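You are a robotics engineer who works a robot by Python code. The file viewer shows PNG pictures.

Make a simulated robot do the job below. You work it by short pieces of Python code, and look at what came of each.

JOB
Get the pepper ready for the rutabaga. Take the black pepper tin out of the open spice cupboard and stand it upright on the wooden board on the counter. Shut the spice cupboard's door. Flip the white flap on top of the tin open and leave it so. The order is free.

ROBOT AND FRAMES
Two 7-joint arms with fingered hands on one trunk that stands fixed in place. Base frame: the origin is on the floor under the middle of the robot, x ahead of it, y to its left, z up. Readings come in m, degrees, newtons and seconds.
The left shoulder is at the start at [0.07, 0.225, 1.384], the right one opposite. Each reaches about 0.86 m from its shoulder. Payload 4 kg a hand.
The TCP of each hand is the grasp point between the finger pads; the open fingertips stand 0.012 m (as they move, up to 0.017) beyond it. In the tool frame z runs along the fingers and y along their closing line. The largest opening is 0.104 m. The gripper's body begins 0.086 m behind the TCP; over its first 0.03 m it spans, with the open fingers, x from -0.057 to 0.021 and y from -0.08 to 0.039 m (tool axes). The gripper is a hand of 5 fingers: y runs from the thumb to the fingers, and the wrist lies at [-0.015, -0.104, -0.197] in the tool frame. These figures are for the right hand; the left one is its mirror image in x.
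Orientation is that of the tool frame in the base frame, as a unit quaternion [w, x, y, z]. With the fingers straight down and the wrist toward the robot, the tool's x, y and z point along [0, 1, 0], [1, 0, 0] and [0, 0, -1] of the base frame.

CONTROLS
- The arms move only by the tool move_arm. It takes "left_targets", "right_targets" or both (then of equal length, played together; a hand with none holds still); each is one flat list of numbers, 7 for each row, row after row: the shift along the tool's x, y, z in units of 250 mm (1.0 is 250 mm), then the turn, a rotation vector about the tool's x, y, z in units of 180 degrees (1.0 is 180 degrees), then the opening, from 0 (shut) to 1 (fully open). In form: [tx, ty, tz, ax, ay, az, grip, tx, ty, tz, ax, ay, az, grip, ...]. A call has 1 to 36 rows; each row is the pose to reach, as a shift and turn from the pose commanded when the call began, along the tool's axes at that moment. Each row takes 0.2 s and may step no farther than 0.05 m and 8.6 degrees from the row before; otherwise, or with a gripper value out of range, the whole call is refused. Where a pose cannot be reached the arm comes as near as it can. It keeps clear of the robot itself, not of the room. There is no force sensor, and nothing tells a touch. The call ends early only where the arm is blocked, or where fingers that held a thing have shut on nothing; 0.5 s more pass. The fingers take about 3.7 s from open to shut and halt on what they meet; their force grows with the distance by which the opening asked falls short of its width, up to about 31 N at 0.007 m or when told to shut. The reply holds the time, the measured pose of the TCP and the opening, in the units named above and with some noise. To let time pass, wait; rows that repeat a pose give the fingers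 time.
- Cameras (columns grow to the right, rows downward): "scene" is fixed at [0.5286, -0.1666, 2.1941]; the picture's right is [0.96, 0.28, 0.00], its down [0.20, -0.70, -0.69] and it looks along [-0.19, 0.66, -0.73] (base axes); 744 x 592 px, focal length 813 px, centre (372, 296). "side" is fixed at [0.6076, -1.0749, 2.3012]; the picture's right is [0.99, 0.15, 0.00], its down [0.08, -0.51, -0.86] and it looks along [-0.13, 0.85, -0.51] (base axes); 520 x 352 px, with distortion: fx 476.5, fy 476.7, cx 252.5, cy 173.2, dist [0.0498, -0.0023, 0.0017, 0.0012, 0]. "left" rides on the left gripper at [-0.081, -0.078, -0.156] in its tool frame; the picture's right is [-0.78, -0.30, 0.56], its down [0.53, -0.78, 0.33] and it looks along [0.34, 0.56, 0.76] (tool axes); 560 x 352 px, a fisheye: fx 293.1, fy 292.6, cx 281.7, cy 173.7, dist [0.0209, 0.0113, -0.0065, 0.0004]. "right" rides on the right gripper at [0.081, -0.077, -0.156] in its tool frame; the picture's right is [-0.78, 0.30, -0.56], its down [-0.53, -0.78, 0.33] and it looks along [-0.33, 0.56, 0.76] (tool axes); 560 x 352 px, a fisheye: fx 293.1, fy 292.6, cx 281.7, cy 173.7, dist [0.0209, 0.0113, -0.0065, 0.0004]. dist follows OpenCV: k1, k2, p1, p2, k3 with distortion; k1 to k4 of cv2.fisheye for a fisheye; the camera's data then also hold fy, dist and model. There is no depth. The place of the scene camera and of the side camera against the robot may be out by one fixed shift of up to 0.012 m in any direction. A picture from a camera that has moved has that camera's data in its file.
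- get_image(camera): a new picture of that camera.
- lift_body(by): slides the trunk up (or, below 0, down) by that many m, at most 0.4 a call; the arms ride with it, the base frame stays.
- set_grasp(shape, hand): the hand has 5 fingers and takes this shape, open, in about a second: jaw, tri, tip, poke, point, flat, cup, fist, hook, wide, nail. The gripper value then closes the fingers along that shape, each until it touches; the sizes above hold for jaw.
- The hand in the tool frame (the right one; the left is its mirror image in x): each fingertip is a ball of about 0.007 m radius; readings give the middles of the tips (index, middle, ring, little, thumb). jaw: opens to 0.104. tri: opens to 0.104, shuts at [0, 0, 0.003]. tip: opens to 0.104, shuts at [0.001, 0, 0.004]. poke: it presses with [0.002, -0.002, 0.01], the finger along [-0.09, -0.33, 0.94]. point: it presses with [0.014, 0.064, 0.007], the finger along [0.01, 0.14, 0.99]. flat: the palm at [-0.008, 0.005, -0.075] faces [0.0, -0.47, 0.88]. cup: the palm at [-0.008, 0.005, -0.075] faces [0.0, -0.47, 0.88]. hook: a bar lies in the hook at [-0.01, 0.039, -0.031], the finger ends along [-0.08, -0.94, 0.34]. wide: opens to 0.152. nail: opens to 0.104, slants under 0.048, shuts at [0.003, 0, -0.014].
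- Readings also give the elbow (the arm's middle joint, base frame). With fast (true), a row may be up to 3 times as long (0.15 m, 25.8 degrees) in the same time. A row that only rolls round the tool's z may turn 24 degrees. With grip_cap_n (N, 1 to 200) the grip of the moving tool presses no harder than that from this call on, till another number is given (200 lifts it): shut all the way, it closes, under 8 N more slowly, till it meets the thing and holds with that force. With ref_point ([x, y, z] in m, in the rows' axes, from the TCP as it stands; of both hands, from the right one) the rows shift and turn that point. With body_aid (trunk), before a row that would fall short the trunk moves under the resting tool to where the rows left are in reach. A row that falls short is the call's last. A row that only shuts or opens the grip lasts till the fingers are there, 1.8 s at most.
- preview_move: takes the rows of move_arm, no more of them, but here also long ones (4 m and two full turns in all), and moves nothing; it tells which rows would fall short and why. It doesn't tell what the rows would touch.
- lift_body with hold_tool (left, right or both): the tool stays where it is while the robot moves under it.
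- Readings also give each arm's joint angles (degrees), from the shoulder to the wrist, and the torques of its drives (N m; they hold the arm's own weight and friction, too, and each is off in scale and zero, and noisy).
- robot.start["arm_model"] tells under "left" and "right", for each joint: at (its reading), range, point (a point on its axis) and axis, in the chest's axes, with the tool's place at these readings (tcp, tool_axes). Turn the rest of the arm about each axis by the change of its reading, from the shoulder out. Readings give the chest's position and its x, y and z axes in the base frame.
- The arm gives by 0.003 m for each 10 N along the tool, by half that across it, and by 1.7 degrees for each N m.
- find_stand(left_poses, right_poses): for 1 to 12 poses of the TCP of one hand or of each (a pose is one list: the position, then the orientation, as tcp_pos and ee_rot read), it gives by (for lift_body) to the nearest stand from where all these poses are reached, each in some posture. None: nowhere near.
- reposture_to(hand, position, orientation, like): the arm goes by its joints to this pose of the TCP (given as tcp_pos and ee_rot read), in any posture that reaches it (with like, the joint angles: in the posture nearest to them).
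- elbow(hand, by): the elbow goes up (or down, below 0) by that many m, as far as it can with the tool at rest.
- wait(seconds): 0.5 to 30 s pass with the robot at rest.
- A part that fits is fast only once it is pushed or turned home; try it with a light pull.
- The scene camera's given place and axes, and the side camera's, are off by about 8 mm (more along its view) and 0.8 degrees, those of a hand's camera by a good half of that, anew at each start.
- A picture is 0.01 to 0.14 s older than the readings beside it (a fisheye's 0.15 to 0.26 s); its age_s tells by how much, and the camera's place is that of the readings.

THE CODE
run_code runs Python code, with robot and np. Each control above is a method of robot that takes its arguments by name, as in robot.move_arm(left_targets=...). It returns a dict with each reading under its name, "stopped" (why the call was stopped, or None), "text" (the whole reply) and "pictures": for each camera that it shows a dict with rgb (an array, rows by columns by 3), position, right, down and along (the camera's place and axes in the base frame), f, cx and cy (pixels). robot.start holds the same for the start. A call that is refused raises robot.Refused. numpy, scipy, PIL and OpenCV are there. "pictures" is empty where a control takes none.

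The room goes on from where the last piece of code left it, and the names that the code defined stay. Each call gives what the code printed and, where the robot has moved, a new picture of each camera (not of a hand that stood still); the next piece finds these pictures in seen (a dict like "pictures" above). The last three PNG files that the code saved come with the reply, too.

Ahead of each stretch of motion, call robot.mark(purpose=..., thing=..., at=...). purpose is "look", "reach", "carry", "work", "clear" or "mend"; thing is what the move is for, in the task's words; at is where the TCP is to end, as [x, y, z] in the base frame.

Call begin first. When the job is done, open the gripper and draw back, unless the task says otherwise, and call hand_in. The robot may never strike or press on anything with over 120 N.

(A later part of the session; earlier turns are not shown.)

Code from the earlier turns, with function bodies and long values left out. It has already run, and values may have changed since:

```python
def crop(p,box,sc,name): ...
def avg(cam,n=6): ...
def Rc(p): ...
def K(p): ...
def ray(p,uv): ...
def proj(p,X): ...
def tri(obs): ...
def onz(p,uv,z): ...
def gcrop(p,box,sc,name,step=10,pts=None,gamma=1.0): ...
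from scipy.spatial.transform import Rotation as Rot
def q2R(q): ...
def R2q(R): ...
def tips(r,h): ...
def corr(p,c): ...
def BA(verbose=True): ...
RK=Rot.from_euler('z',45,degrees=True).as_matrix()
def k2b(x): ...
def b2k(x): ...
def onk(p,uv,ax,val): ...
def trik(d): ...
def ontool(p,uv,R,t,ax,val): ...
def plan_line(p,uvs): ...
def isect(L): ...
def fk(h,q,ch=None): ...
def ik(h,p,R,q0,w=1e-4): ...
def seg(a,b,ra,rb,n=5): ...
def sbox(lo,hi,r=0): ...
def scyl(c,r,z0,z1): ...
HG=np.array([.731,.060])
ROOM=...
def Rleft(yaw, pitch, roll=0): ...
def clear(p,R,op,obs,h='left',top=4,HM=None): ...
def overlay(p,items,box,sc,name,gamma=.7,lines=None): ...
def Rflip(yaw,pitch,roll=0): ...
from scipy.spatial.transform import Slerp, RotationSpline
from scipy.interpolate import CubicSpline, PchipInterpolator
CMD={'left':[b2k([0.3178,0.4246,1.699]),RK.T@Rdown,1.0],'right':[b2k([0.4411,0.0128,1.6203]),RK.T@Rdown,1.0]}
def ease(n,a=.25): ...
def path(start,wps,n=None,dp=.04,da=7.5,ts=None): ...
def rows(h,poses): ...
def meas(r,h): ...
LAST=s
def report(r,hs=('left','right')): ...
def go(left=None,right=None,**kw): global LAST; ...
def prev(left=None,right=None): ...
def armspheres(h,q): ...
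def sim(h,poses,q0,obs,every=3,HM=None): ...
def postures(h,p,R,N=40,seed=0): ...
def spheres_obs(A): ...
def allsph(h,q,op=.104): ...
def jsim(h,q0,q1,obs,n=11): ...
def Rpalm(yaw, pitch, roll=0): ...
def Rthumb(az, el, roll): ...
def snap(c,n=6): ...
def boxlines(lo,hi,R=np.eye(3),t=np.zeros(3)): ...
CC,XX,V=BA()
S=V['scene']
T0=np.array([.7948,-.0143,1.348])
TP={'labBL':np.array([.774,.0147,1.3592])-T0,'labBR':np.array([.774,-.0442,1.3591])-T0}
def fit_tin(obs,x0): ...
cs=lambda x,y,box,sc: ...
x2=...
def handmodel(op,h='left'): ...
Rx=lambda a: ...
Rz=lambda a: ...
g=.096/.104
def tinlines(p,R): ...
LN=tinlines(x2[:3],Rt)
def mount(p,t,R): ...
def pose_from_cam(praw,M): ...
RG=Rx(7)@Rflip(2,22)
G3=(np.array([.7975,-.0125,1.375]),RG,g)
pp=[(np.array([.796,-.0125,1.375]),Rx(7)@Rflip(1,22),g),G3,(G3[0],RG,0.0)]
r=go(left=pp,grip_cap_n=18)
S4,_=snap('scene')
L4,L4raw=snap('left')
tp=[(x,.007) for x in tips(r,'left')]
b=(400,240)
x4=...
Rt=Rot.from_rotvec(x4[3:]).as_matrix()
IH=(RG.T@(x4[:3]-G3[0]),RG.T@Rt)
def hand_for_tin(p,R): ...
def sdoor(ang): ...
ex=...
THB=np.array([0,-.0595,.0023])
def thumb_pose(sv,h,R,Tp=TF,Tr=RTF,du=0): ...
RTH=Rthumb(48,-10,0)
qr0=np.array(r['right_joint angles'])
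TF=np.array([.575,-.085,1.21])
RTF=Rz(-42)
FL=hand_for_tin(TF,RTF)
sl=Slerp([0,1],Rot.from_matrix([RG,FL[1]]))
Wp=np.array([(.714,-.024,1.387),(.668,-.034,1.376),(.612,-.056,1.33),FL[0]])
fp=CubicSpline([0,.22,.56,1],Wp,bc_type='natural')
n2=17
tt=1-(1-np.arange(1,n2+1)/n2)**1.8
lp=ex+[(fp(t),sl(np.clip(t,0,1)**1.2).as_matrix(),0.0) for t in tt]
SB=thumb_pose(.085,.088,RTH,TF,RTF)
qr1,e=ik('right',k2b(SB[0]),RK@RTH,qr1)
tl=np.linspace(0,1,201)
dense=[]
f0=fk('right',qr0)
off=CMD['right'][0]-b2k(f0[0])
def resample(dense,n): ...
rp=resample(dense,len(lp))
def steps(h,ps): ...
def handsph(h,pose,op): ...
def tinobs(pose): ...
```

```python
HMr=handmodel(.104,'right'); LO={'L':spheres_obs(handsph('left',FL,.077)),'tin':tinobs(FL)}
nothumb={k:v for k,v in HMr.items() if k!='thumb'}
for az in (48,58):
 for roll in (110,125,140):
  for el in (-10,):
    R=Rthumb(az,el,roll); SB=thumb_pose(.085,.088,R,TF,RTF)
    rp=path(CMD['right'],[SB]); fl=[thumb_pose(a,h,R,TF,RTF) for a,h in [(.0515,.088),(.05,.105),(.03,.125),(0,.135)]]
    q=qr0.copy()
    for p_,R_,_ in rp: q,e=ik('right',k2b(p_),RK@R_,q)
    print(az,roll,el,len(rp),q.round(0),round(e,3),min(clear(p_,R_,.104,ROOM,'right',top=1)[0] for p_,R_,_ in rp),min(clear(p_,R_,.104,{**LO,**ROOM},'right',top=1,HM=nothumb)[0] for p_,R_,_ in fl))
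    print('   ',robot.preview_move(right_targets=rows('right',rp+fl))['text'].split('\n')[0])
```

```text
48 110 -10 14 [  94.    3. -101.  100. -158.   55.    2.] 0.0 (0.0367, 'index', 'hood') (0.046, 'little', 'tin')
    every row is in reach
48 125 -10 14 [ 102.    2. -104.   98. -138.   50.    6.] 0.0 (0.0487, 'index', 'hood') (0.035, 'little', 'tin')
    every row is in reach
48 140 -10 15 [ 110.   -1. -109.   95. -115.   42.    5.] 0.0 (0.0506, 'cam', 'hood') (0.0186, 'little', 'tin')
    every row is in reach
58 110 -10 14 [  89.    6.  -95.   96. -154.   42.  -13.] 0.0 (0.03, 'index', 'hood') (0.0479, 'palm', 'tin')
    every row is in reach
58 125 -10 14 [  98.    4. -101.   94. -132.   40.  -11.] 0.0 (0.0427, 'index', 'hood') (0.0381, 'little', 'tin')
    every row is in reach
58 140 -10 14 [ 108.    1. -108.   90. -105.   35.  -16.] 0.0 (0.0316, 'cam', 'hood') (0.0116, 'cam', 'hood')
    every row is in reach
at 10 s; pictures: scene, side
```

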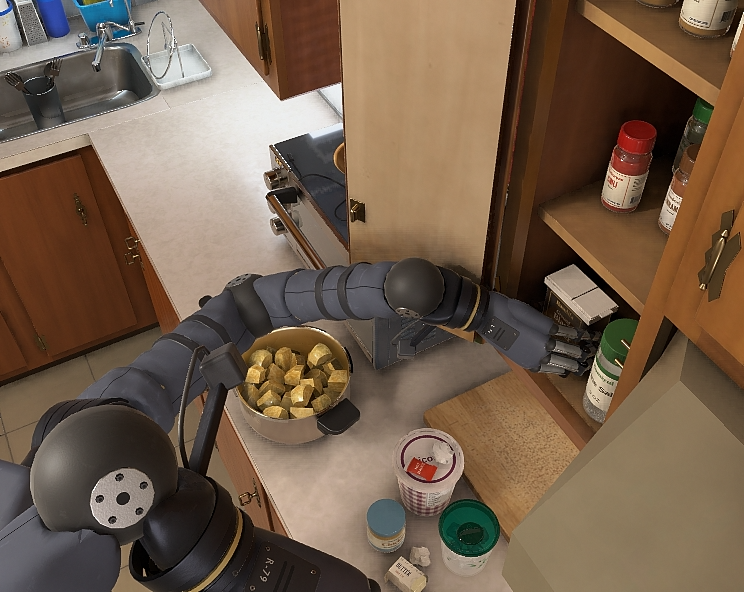

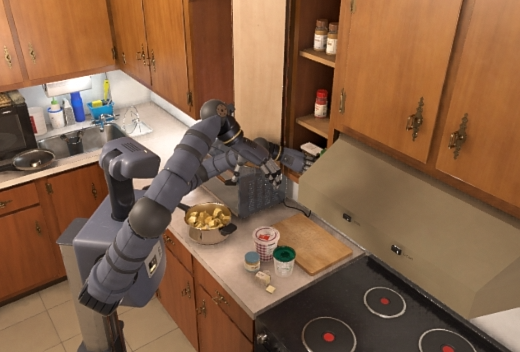

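```python
RTH=Rthumb(48,-7,128); SB=thumb_pose(.078,.088,RTH,TF,RTF)
slr=Slerp([0,1],Rot.from_matrix([CMD['right'][1],RTH]))
mid=(CMD['right'][0]+SB[0])/2+[-.02,0,-.015]
rp=[tuple(CMD['right'])]*4+path(CMD['right'],[(mid,slr(.5).as_matrix(),1.),SB],n=len(lp)-4)
print(steps('right',rp),min(clear(p_,R_,.104,ROOM,'right',top=1)[0] for p_,R_,_ in rp),min(clear(b_[0],b_[1],.104,{'L':spheres_obs(handsph('left',a_,.077)),'tin':tinobs(a_)},'right',top=1)[0] for a_,b_ in zip(lp,rp)))
tx=robot.preview_move(left_targets=rows('left',lp),right_targets=rows('right',rp))['text']; print(tx)
assert 'every row is in reach' in tx
robot.mark(purpose='carry',thing='black pepper tin',at=k2b(FL[0]).tolist())
r=go(left=lp,right=rp)
S5,_=snap('scene'); L5,L5raw=snap('left'); R5,R5raw=snap('right'); D5,_=snap('side')
LN=tinlines(TF,RTF); tp=[(x,.007) for x in np.r_[tips(r,'left'),tips(r,'right')]]
c=proj(S5,k2b(TF+[0,0,.07]))[0].astype(int)
overlay(L5,tp,(100,0,500,352),3,'a.png',lines=LN,gamma=.6)
overlay(S5,tp,(c[0]-100,c[1]-90,c[0]+100,min(592,c[1]+110)),5,'b.png',lines=LN,gamma=.7)
overlay(R5,tp,(100,100,400,352),4,'c.png',lines=LN,gamma=.7)
```

```text
(np.float64(0.028097440511200295), np.float64(5.377821835993689)) (0.0723, 'cam', 'hood') (0.0215, 'thumb', 'L')
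every row is in reach
left fingertips at the last pose, as now bent (base frame): [[0.457, 0.3, 1.225], [0.463, 0.299, 1.241], [0.466, 0.299, 1.258], [0.46, 0.297, 1.277], [0.452, 0.391, 1.242]]
right fingertips at the last pose, as now bent (base frame): [[0.566, 0.236, 1.238], [0.556, 0.235, 1.223], [0.545, 0.229, 1.211], [0.532, 0.209, 1.206], [0.471, 0.268, 1.299]]
t 15.0 stopped None chest [0.001, -0.001, 1.3848]
left k [ 0.563  -0.0774  1.2373] err [ 0.0011 -0.0001 -0.0001] [-0.05  0.19  0.43] open 0.0776 
  q [-14.6, 41.2, 36.5, 134.7, 82.2, -65.0, -101.2] tq [3.3, 13.1, 4.11, 3.44, 0.46, 1.17, 0.06] elbow k [0.3367 0.3038 1.1494] 
  tips [[-0.0055, 0.0443, 0.0037], [0.011, 0.0419, 0.0028], [0.0266, 0.04, 0.0006], [0.0422, 0.039, -0.0115], [-0.0009, -0.0491, 0.0023]]
right k [ 0.5409 -0.1902  1.2647] err [-0.0006 -0.0011 -0.0007] [0.   0.1  0.01] open 0.1038 
  q [103.4, 0.3, -106.2, 97.2, -137.3, 46.3, 11.2] tq [15.07, 0.65, 6.7, -0.5, -0.76, -0.13, -0.09] elbow k [ 0.1277 -0.4224  1.4563] 
  tips [[0.0058, 0.0579, 0.0031], [-0.0108, 0.0587, 0.0037], [-0.0286, 0.0586, 0.0004], [-0.0428, 0.0569, -0.0193], [0.0002, -0.0594, 0.0022]]
at 15 s; pictures: scene, right, left, side, a.png, b.png, c.png
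```

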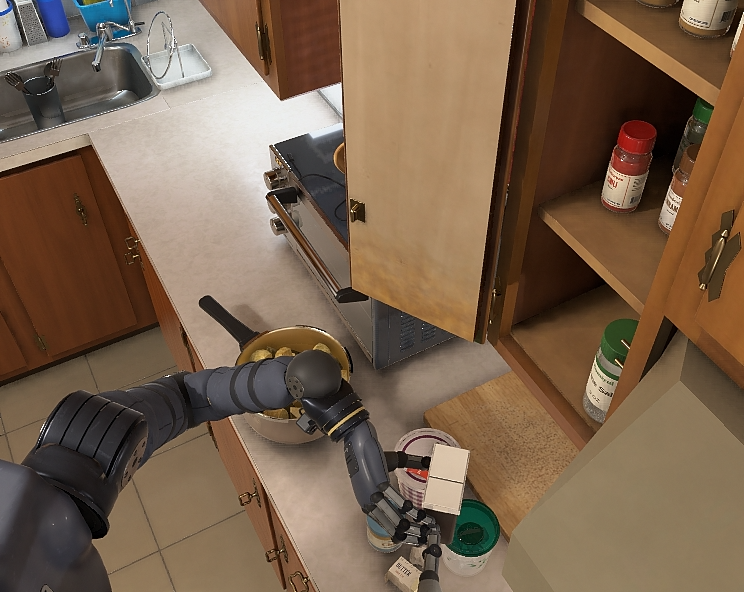

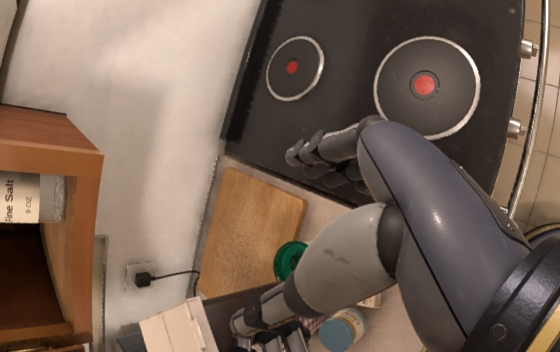

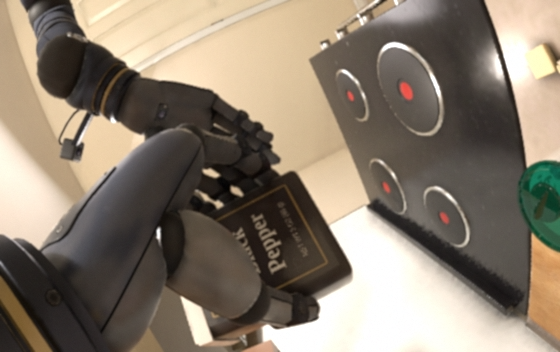

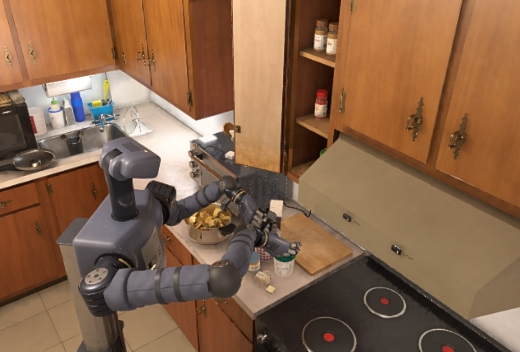

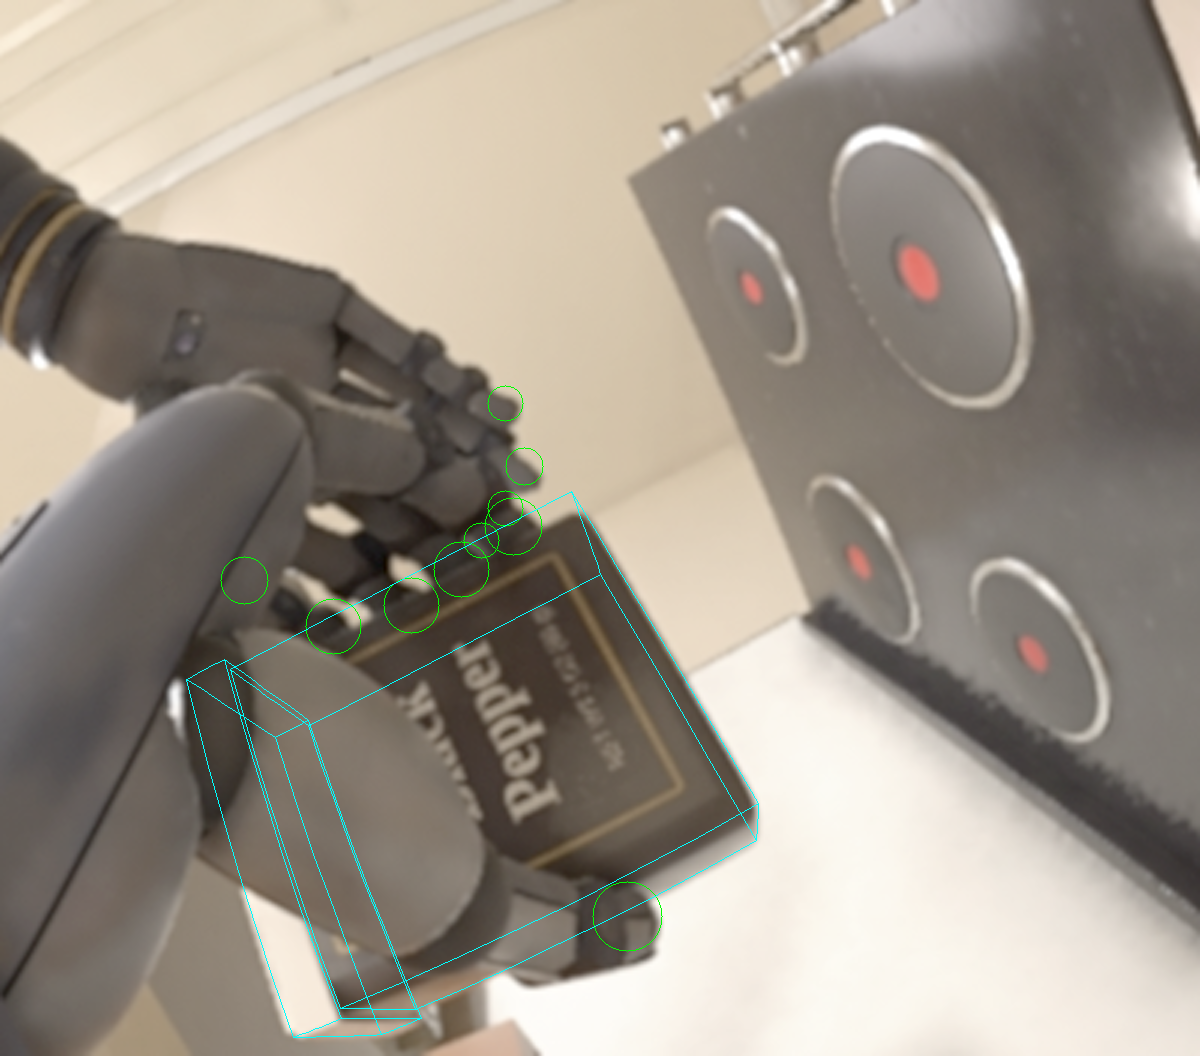

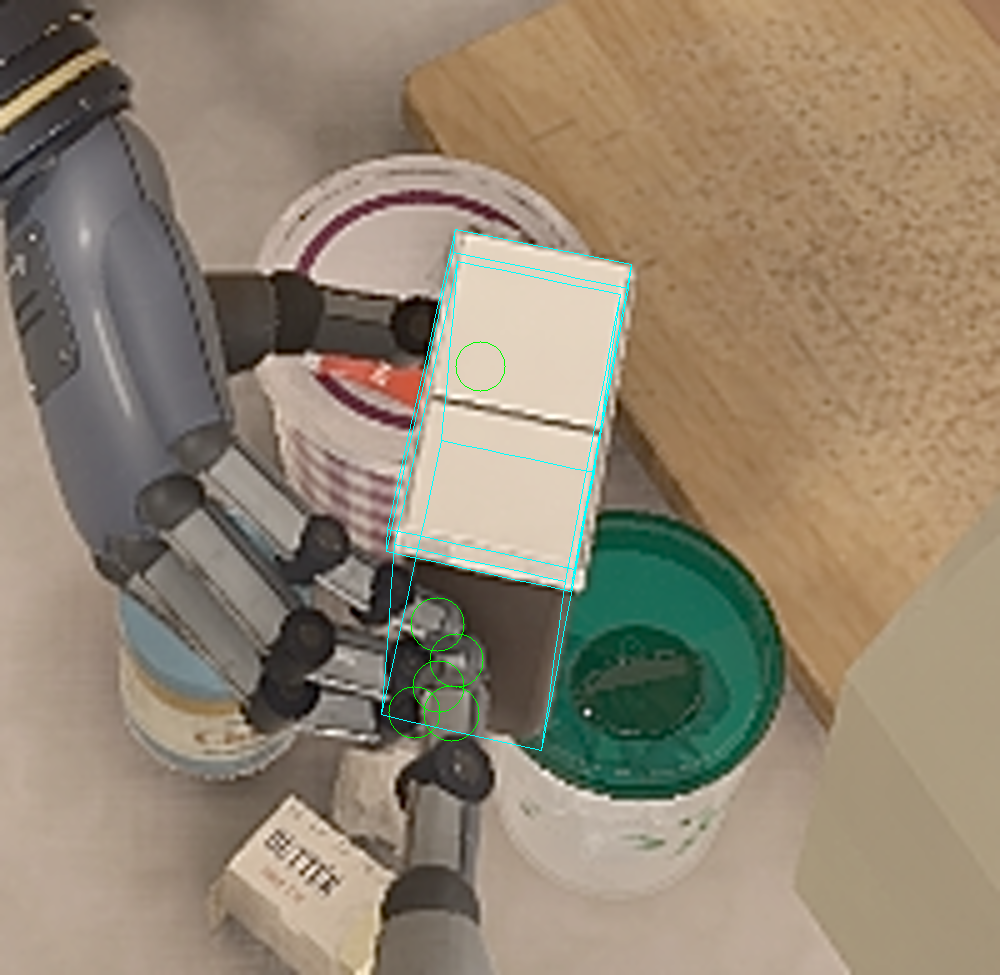

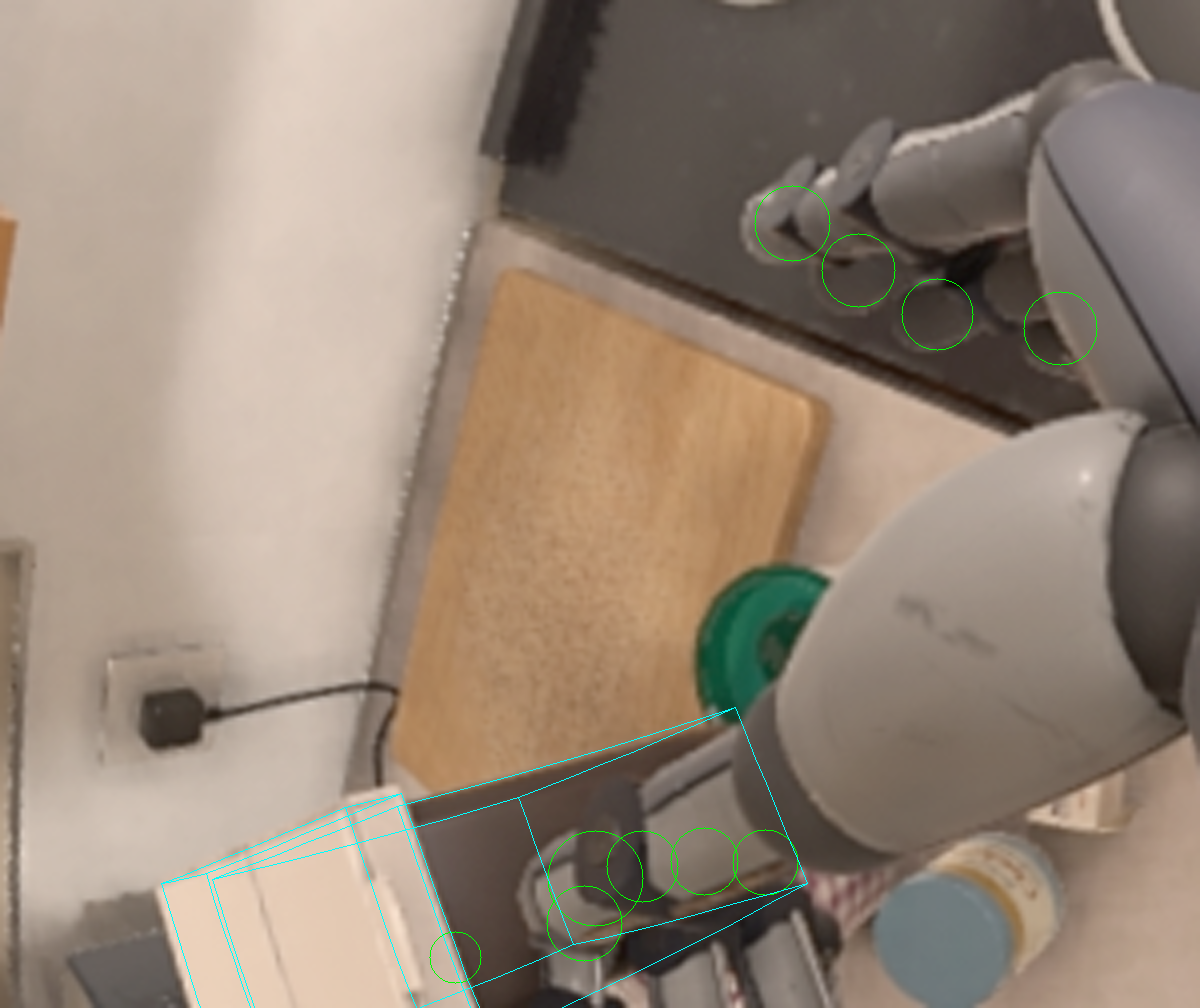

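```python
gcrop(R5,(130,280,270,352),10,'a.png',10,gamma=1.6)
gcrop(S5,(405,435,480,560),9,'b.png',10,gamma=1.2,pts=tips(r,'right')[4:])
gcrop(R5,(215,285,295,352),14,'c.png',10,gamma=.55,pts=tips(r,'right')[4:])
```

```text
at 15 s; pictures: a.png, b.png, c.png
```

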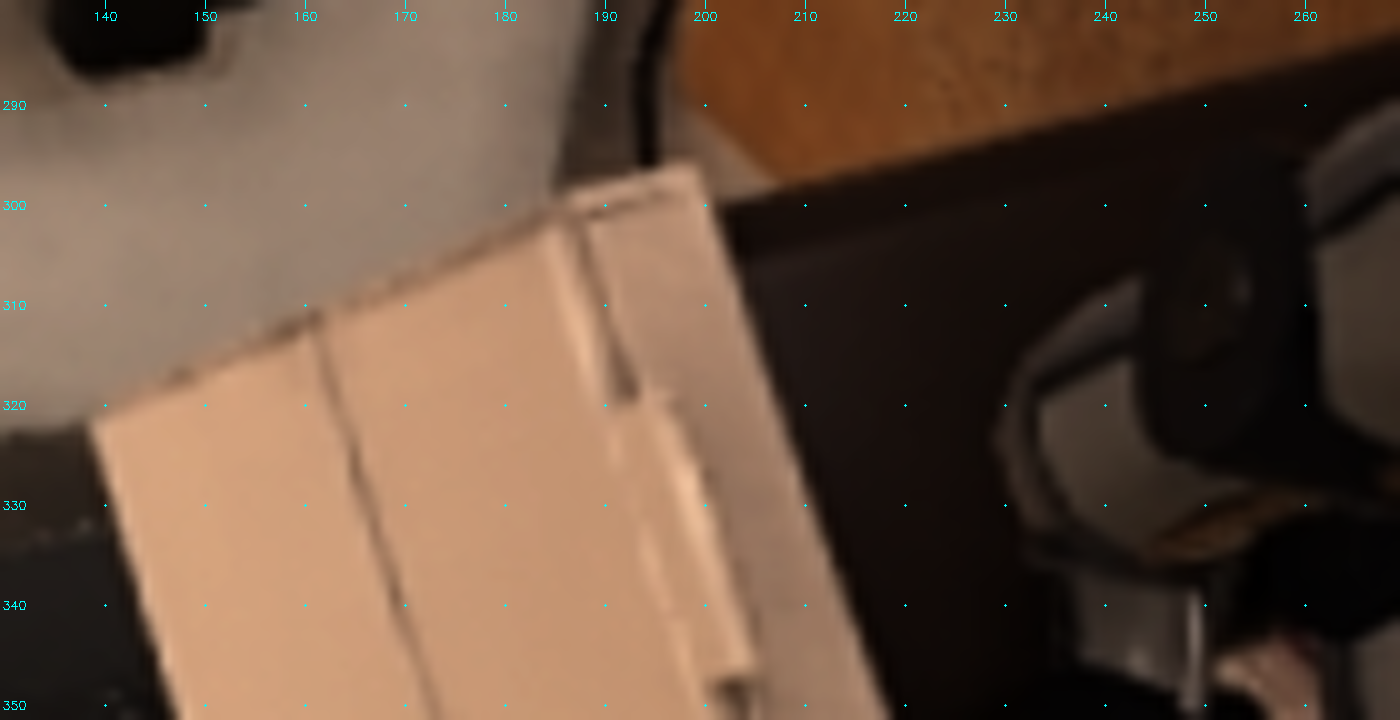

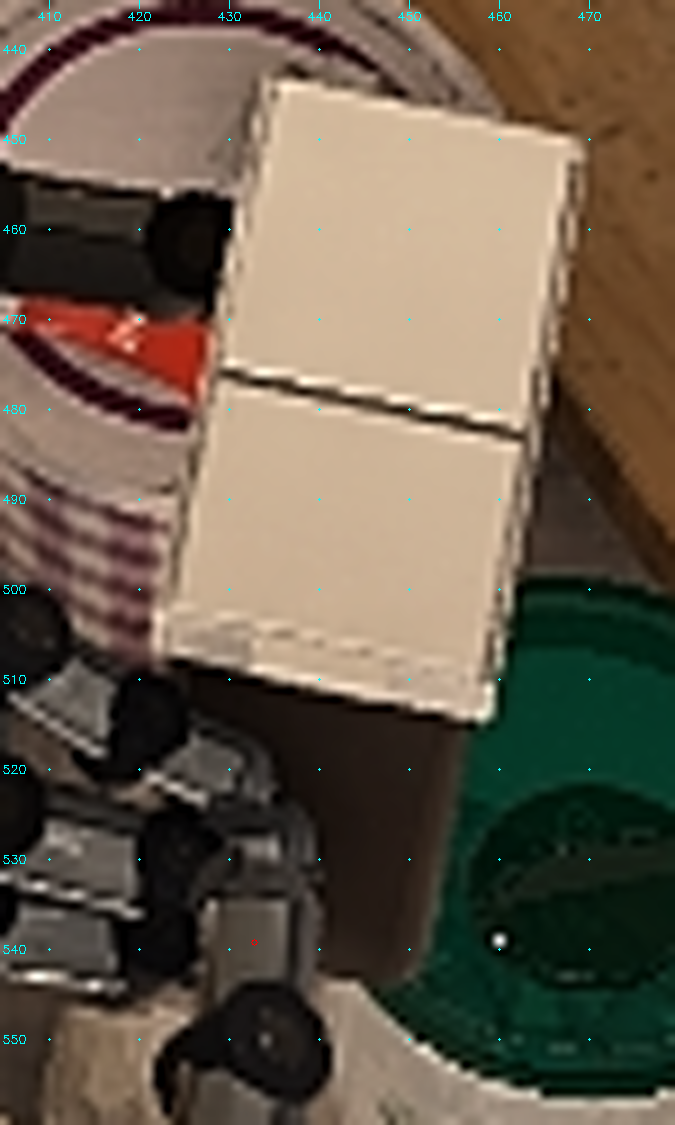

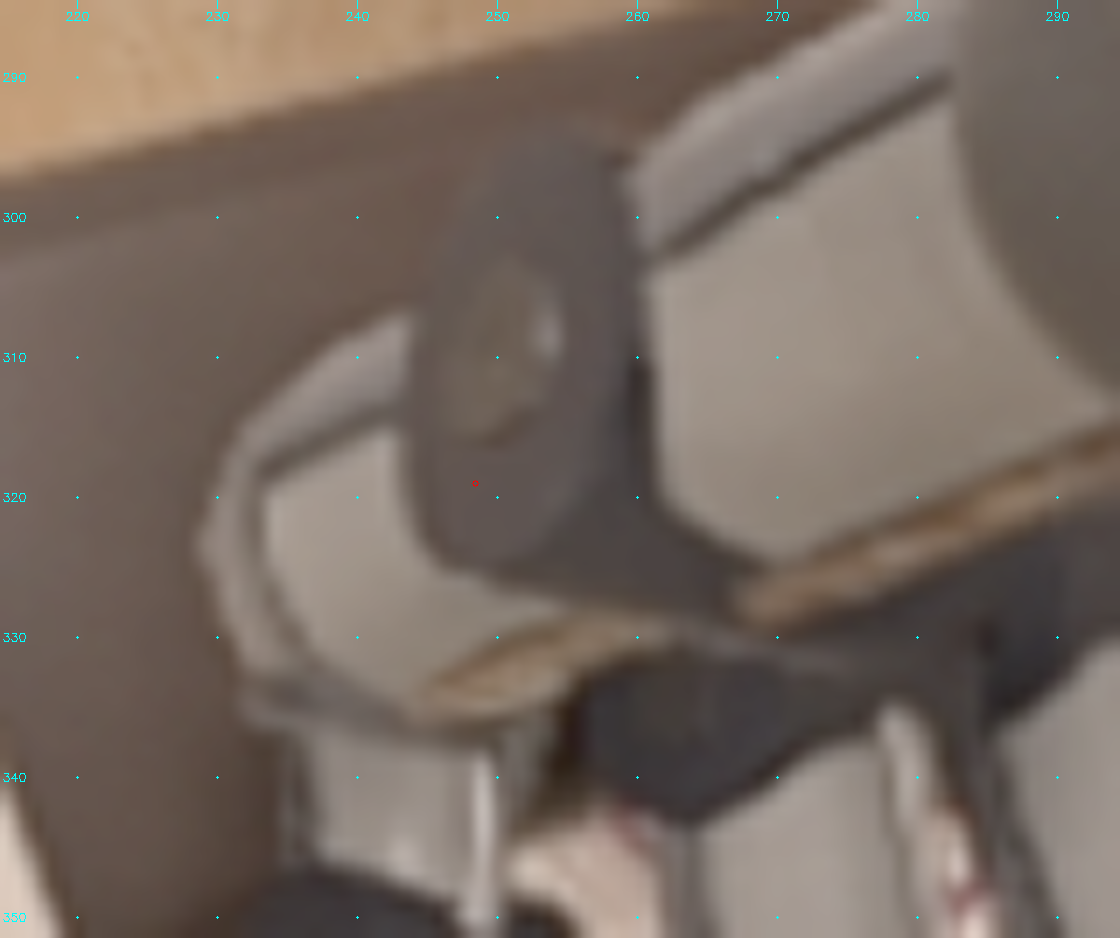

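```python
TP['BRb']=np.array([.0226,-.0428,.0895])
x5=fit_tin([(S5,'FLt',(434,443)),(S5,'BLt',(469.5,450)),(S5,'FRb',(421.3,507.3)),(S5,'BRb',(459,515)),(S5,'hF',(428.7,475.7)),(S5,'hB',(463,483)),
 (R5,'BRb',(199,295.5)),(R5,'hB',(161,311)),(R5,'BLt',(138.3,322)),(R5,'BRt',(184,300.5)),(L5,'labBL',cs(684,786,(100,0),3)),(L5,'labBR',cs(555,554,(100,0),3))],np.r_[TF,Rot.from_matrix(RTF).as_rotvec()])
R5t=Rot.from_rotvec(x5[3:]).as_matrix()
def cam_in(p,t,R):
    q=dict(p); q['position']=R.T@(b2k(p['position'])-t); M=R.T@RK.T@Rc(p); q['right'],q['down'],q['along']=M.T; return q
cS0=cam_in(S,T0,np.eye(3)); cR5=cam_in(R5,x5[:3],R5t); cS5=cam_in(S5,x5[:3],R5t); cL0=cam_in(V['left0'],T0,np.eye(3))
print('tab front outer top',tri([(cS0,(592.8,325.3)),(cR5,(202.7,346.5))]))
print('tab back outer top',tri([(cS0,(603.5,320.3)),(cR5,(194.5,320))]))
print('tab front root',tri([(cS0,(589.8,322.8)),(cR5,(198.5,347))]))
for h in (.097,.099,.1005):
    print(h,[onz(c,uv,h) for c,uv in [(cS0,(592.5,326.3)),(cR5,(205,346.5)),(cR5,(196.5,319)),(cL0,(275,147.5)),(cL0,(272,146))]])
print('thumb seen',tri([(cS5,(433.3,538.5)),(cR5,(244,321.5))]),'by readings',(b2k(tips(r,'right')[4])-x5[:3])@R5t,'by cmd',(SB[0]+SB[1]@THB-x5[:3])@R5t)
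print('left tips',(b2k(tips(r,'left'))-x5[:3])@R5t)
```

```text
tin [ 0.5783 -0.0874  1.2099] ypr [-41.6  -1.8   0.3] res [ 0.1 -0.1 -0.2 -0.9  0.3 -0.3 -0.8 -0.3  0.   0.7 -1.2 -0.4 -0.8  0.2  0.9  1.8  0.6 -1.9  0.5 -1.4 -0.8 -0.4  0.3  1. ]
tab front outer top (array([-0.0085, -0.0485,  0.1036]), [array([ 0. , -0.1]), array([0.2, 0. ])])
tab back outer top (array([ 0.0085, -0.0478,  0.102 ]), [array([-0.1,  0.2]), array([-0.4, -0.1])])
tab front root (array([-0.0086, -0.0432,  0.1031]), [array([ 0.1, -0.3]), array([0.6, 0.2])])
0.097 [array([-0.0053, -0.0458,  0.097 ]), array([-0.0099, -0.04  ,  0.097 ]), array([ 0.0085, -0.0427,  0.097 ]), array([-0.0075, -0.0501,  0.097 ]), array([ 0.0014, -0.0522,  0.097 ])]
0.099 [array([-0.0067, -0.047 ,  0.099 ]), array([-0.0096, -0.0433,  0.099 ]), array([ 0.0085, -0.046 ,  0.099 ]), array([-0.0093, -0.0494,  0.099 ]), array([-0.0005, -0.0515,  0.099 ])]
0.1005 [array([-0.0077, -0.0479,  0.1005]), array([-0.0093, -0.0457,  0.1005]), array([ 0.0085, -0.0484,  0.1005]), array([-0.0107, -0.0489,  0.1005]), array([-0.0019, -0.051 ,  0.1005])]
thumb seen (array([-0.0011, -0.0806,  0.0928]), [array([-0.4, -0.1]), array([-0.3, -0.8])]) by readings [-0.0015 -0.0793  0.088 ] by cmd [-0.0019 -0.078   0.0885]
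left tips [[-0.0159 -0.0457  0.016 ]
 [-0.01   -0.0452  0.0317]
 [-0.0057 -0.0452  0.0469]
 [-0.0105 -0.0465  0.0661]
 [-0.0158  0.0464  0.0322]]
at 15 s; pictures: none, as the robot has not moved
```

```python
TFm=x5[:3]+R5t@[0,0,.095]-Rz(-41.6)@[0,0,.095]; RTm=Rz(-41.6)   # upright frame that agrees at lid height
OFF=np.array([-.0005,.0018,-.001])
def th(sv,h,R=None):
    R=RTH if R is None else R
    return (TFm+RTm@(np.array([0,-sv,h])+OFF)-R@THB,R,1.0)
pp=[th(a,h) for a,h in [(.073,.0885),(.063,.0875),(.055,.0875),(.0508,.088)]]
robot.mark(purpose='reach',thing='white flap of the tin',at=k2b(pp[-1][0]).tolist())
r=go(right=pp)
def look3():
    global S6,R6,L6,R6raw
    S6,_=snap('scene'); L6,_=snap('left'); R6,R6raw=snap('right')
    gcrop(R6,(140,250,320,352),7,'a.png',10,gamma=.8)
    gcrop(S6,(390,425,490,560),8,'b.png',10,gamma=.9,pts=tips(LAST,'right')[4:])
    gcrop(L6,(130,130,370,352),4,'c.png',10,gamma=.7)
look3()
```

```text
t 16.2 stopped None chest [0.001, -0.0011, 1.3844]
right k [ 0.5627 -0.1694  1.2648] err [ 0.001  -0.0012  0.0005] [0.06 0.33 0.09] open 0.1039 
  q [98.5, -3.5, -101.5, 91.8, -137.0, 49.4, 5.6] tq [15.38, -0.94, 7.65, 0.09, -0.88, -0.61, -0.04] elbow k [ 0.1467 -0.4109  1.4289] 
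  tips [[0.0058, 0.0579, 0.0031], [-0.0108, 0.0587, 0.0037], [-0.0286, 0.0586, 0.0004], [-0.0428, 0.0569, -0.0193], [0.0002, -0.0594, 0.0022]]
at 16 s; pictures: scene, right, side, a.png, b.png, c.png
```

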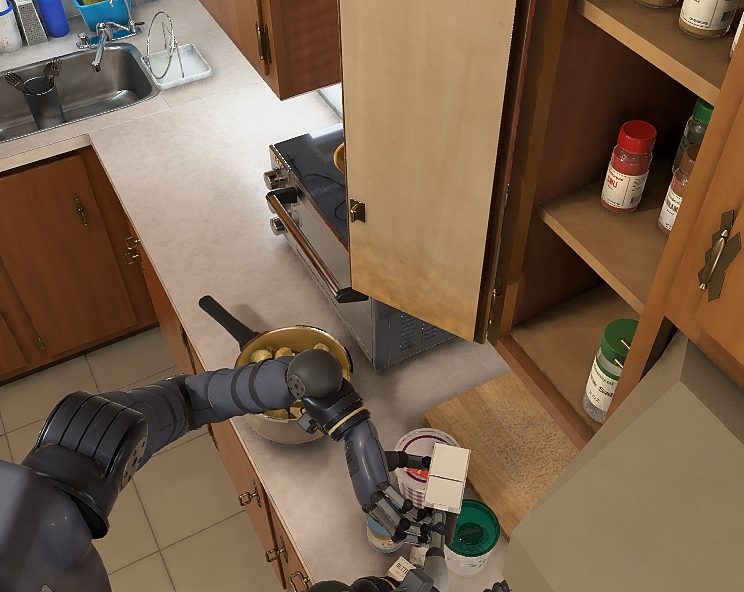

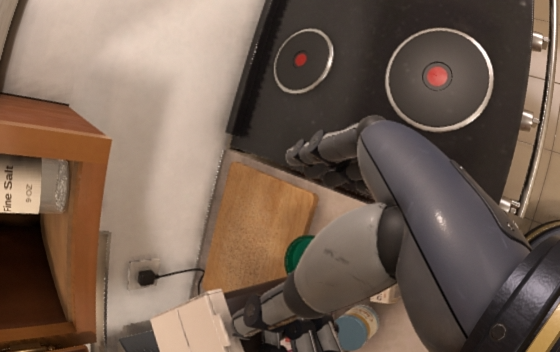

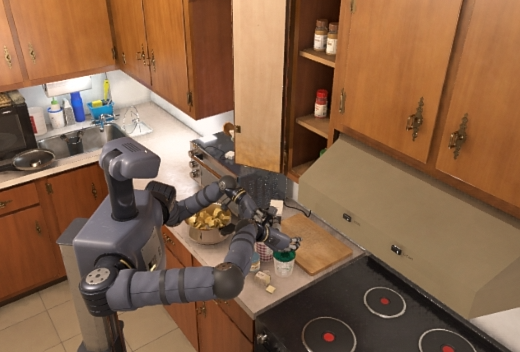

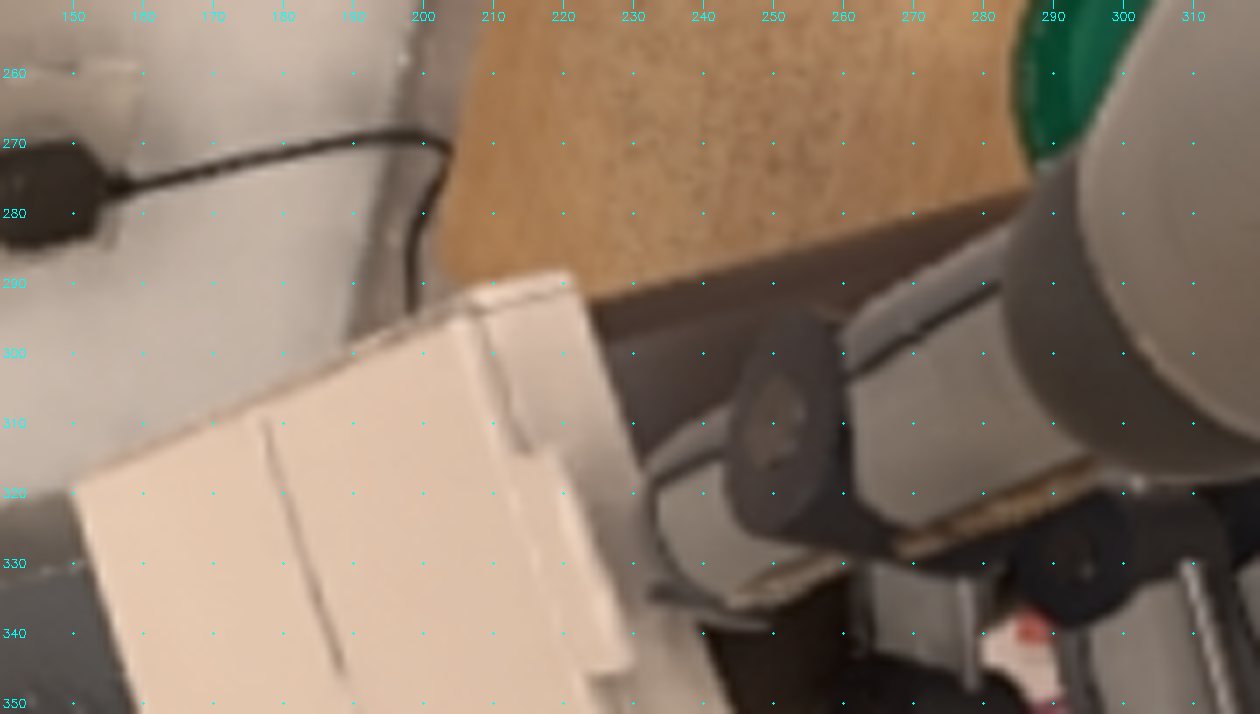

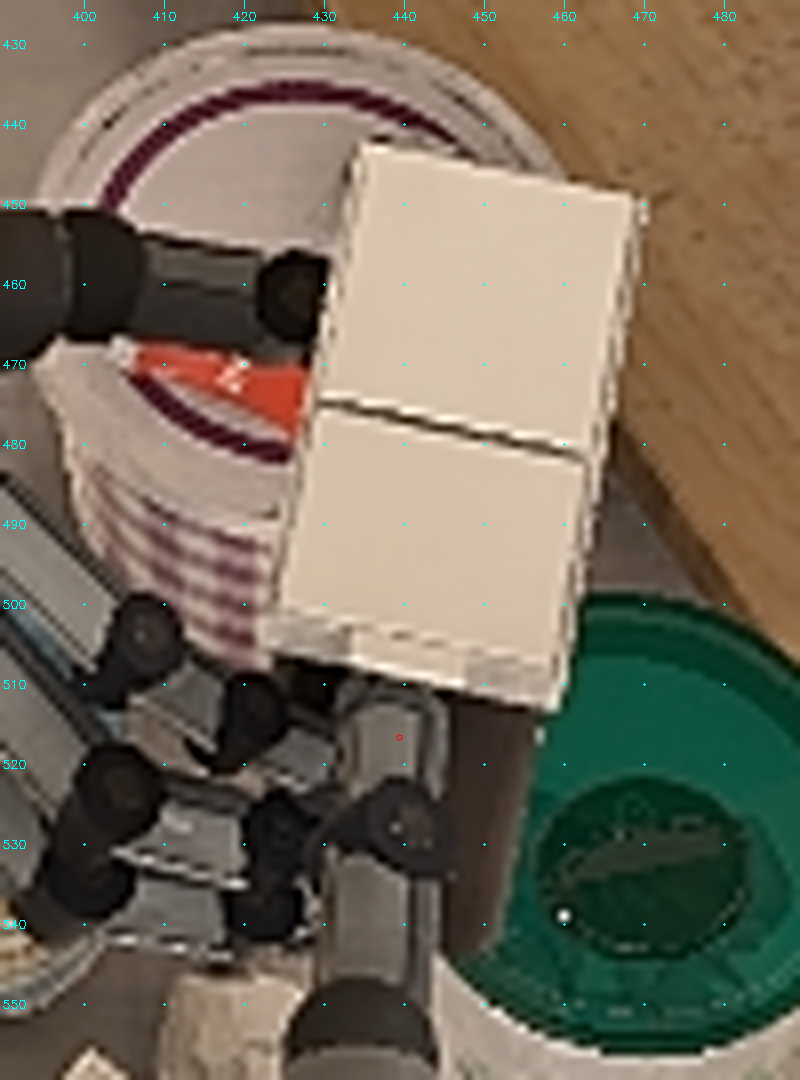

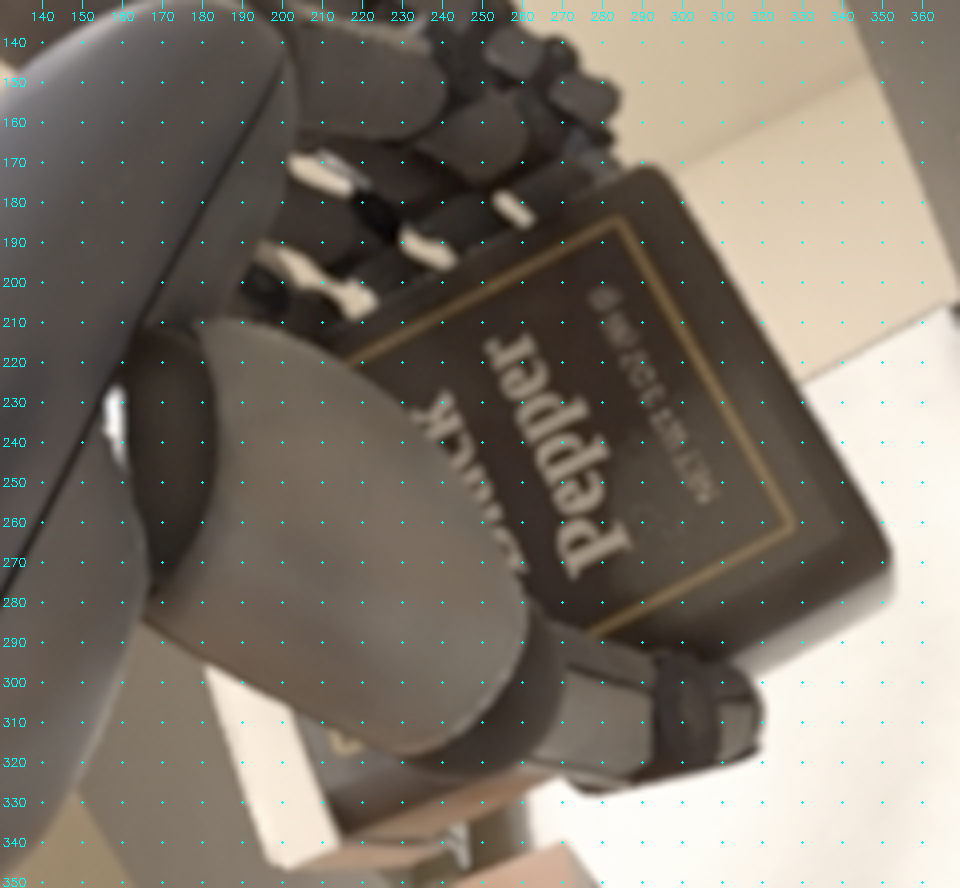

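```python
pp=[th(a,h) for a,h in [(.0512,.0905),(.0513,.094),(.0513,.098),(.051,.102),(.050,.1065),(.0478,.111),(.045,.114)]]
robot.mark(purpose='work',thing='white flap of the tin',at=k2b(pp[-1][0]).tolist())
r=go(right=pp); report(r,['left'])
look3()
```

```text
t 18.0 stopped None chest [0.0011, -0.0008, 1.3845]
right k [ 0.5658 -0.1634  1.2899] err [ 0.0002  0.0005 -0.0004] [-0.1   0.2  -0.06] open 0.1037 
  q [95.1, -3.6, -93.6, 90.8, -135.3, 54.8, -2.3] tq [15.28, -1.08, 7.22, 0.52, -0.9, -0.38, 0.0] elbow k [ 0.1514 -0.4125  1.4121] 
  tips [[0.0058, 0.0579, 0.0031], [-0.0108, 0.0587, 0.0037], [-0.0286, 0.0586, 0.0004], [-0.0428, 0.0569, -0.0193], [0.0, -0.0602, 0.0012]]
t 18.0 stopped None chest [0.0011, -0.0008, 1.3845]
left k [ 0.5633 -0.0776  1.2372] err [ 0.0014 -0.0004 -0.0002] [-0.2   0.33 -0.12] open 0.0775 
  q [-13.8, 40.8, 36.5, 134.3, 82.6, -65.9, -101.8] tq [3.04, 12.85, 3.88, 3.32, 0.48, 1.15, -0.04] elbow k [0.3367 0.3003 1.1454] 
  tips [[-0.0057, 0.0424, 0.0034], [0.011, 0.0419, 0.0028], [0.0285, 0.0401, 0.0003], [0.0422, 0.039, -0.0115], [0.0009, -0.0488, 0.003]]
at 18 s; pictures: scene, right, side, a.png, b.png, c.png
```

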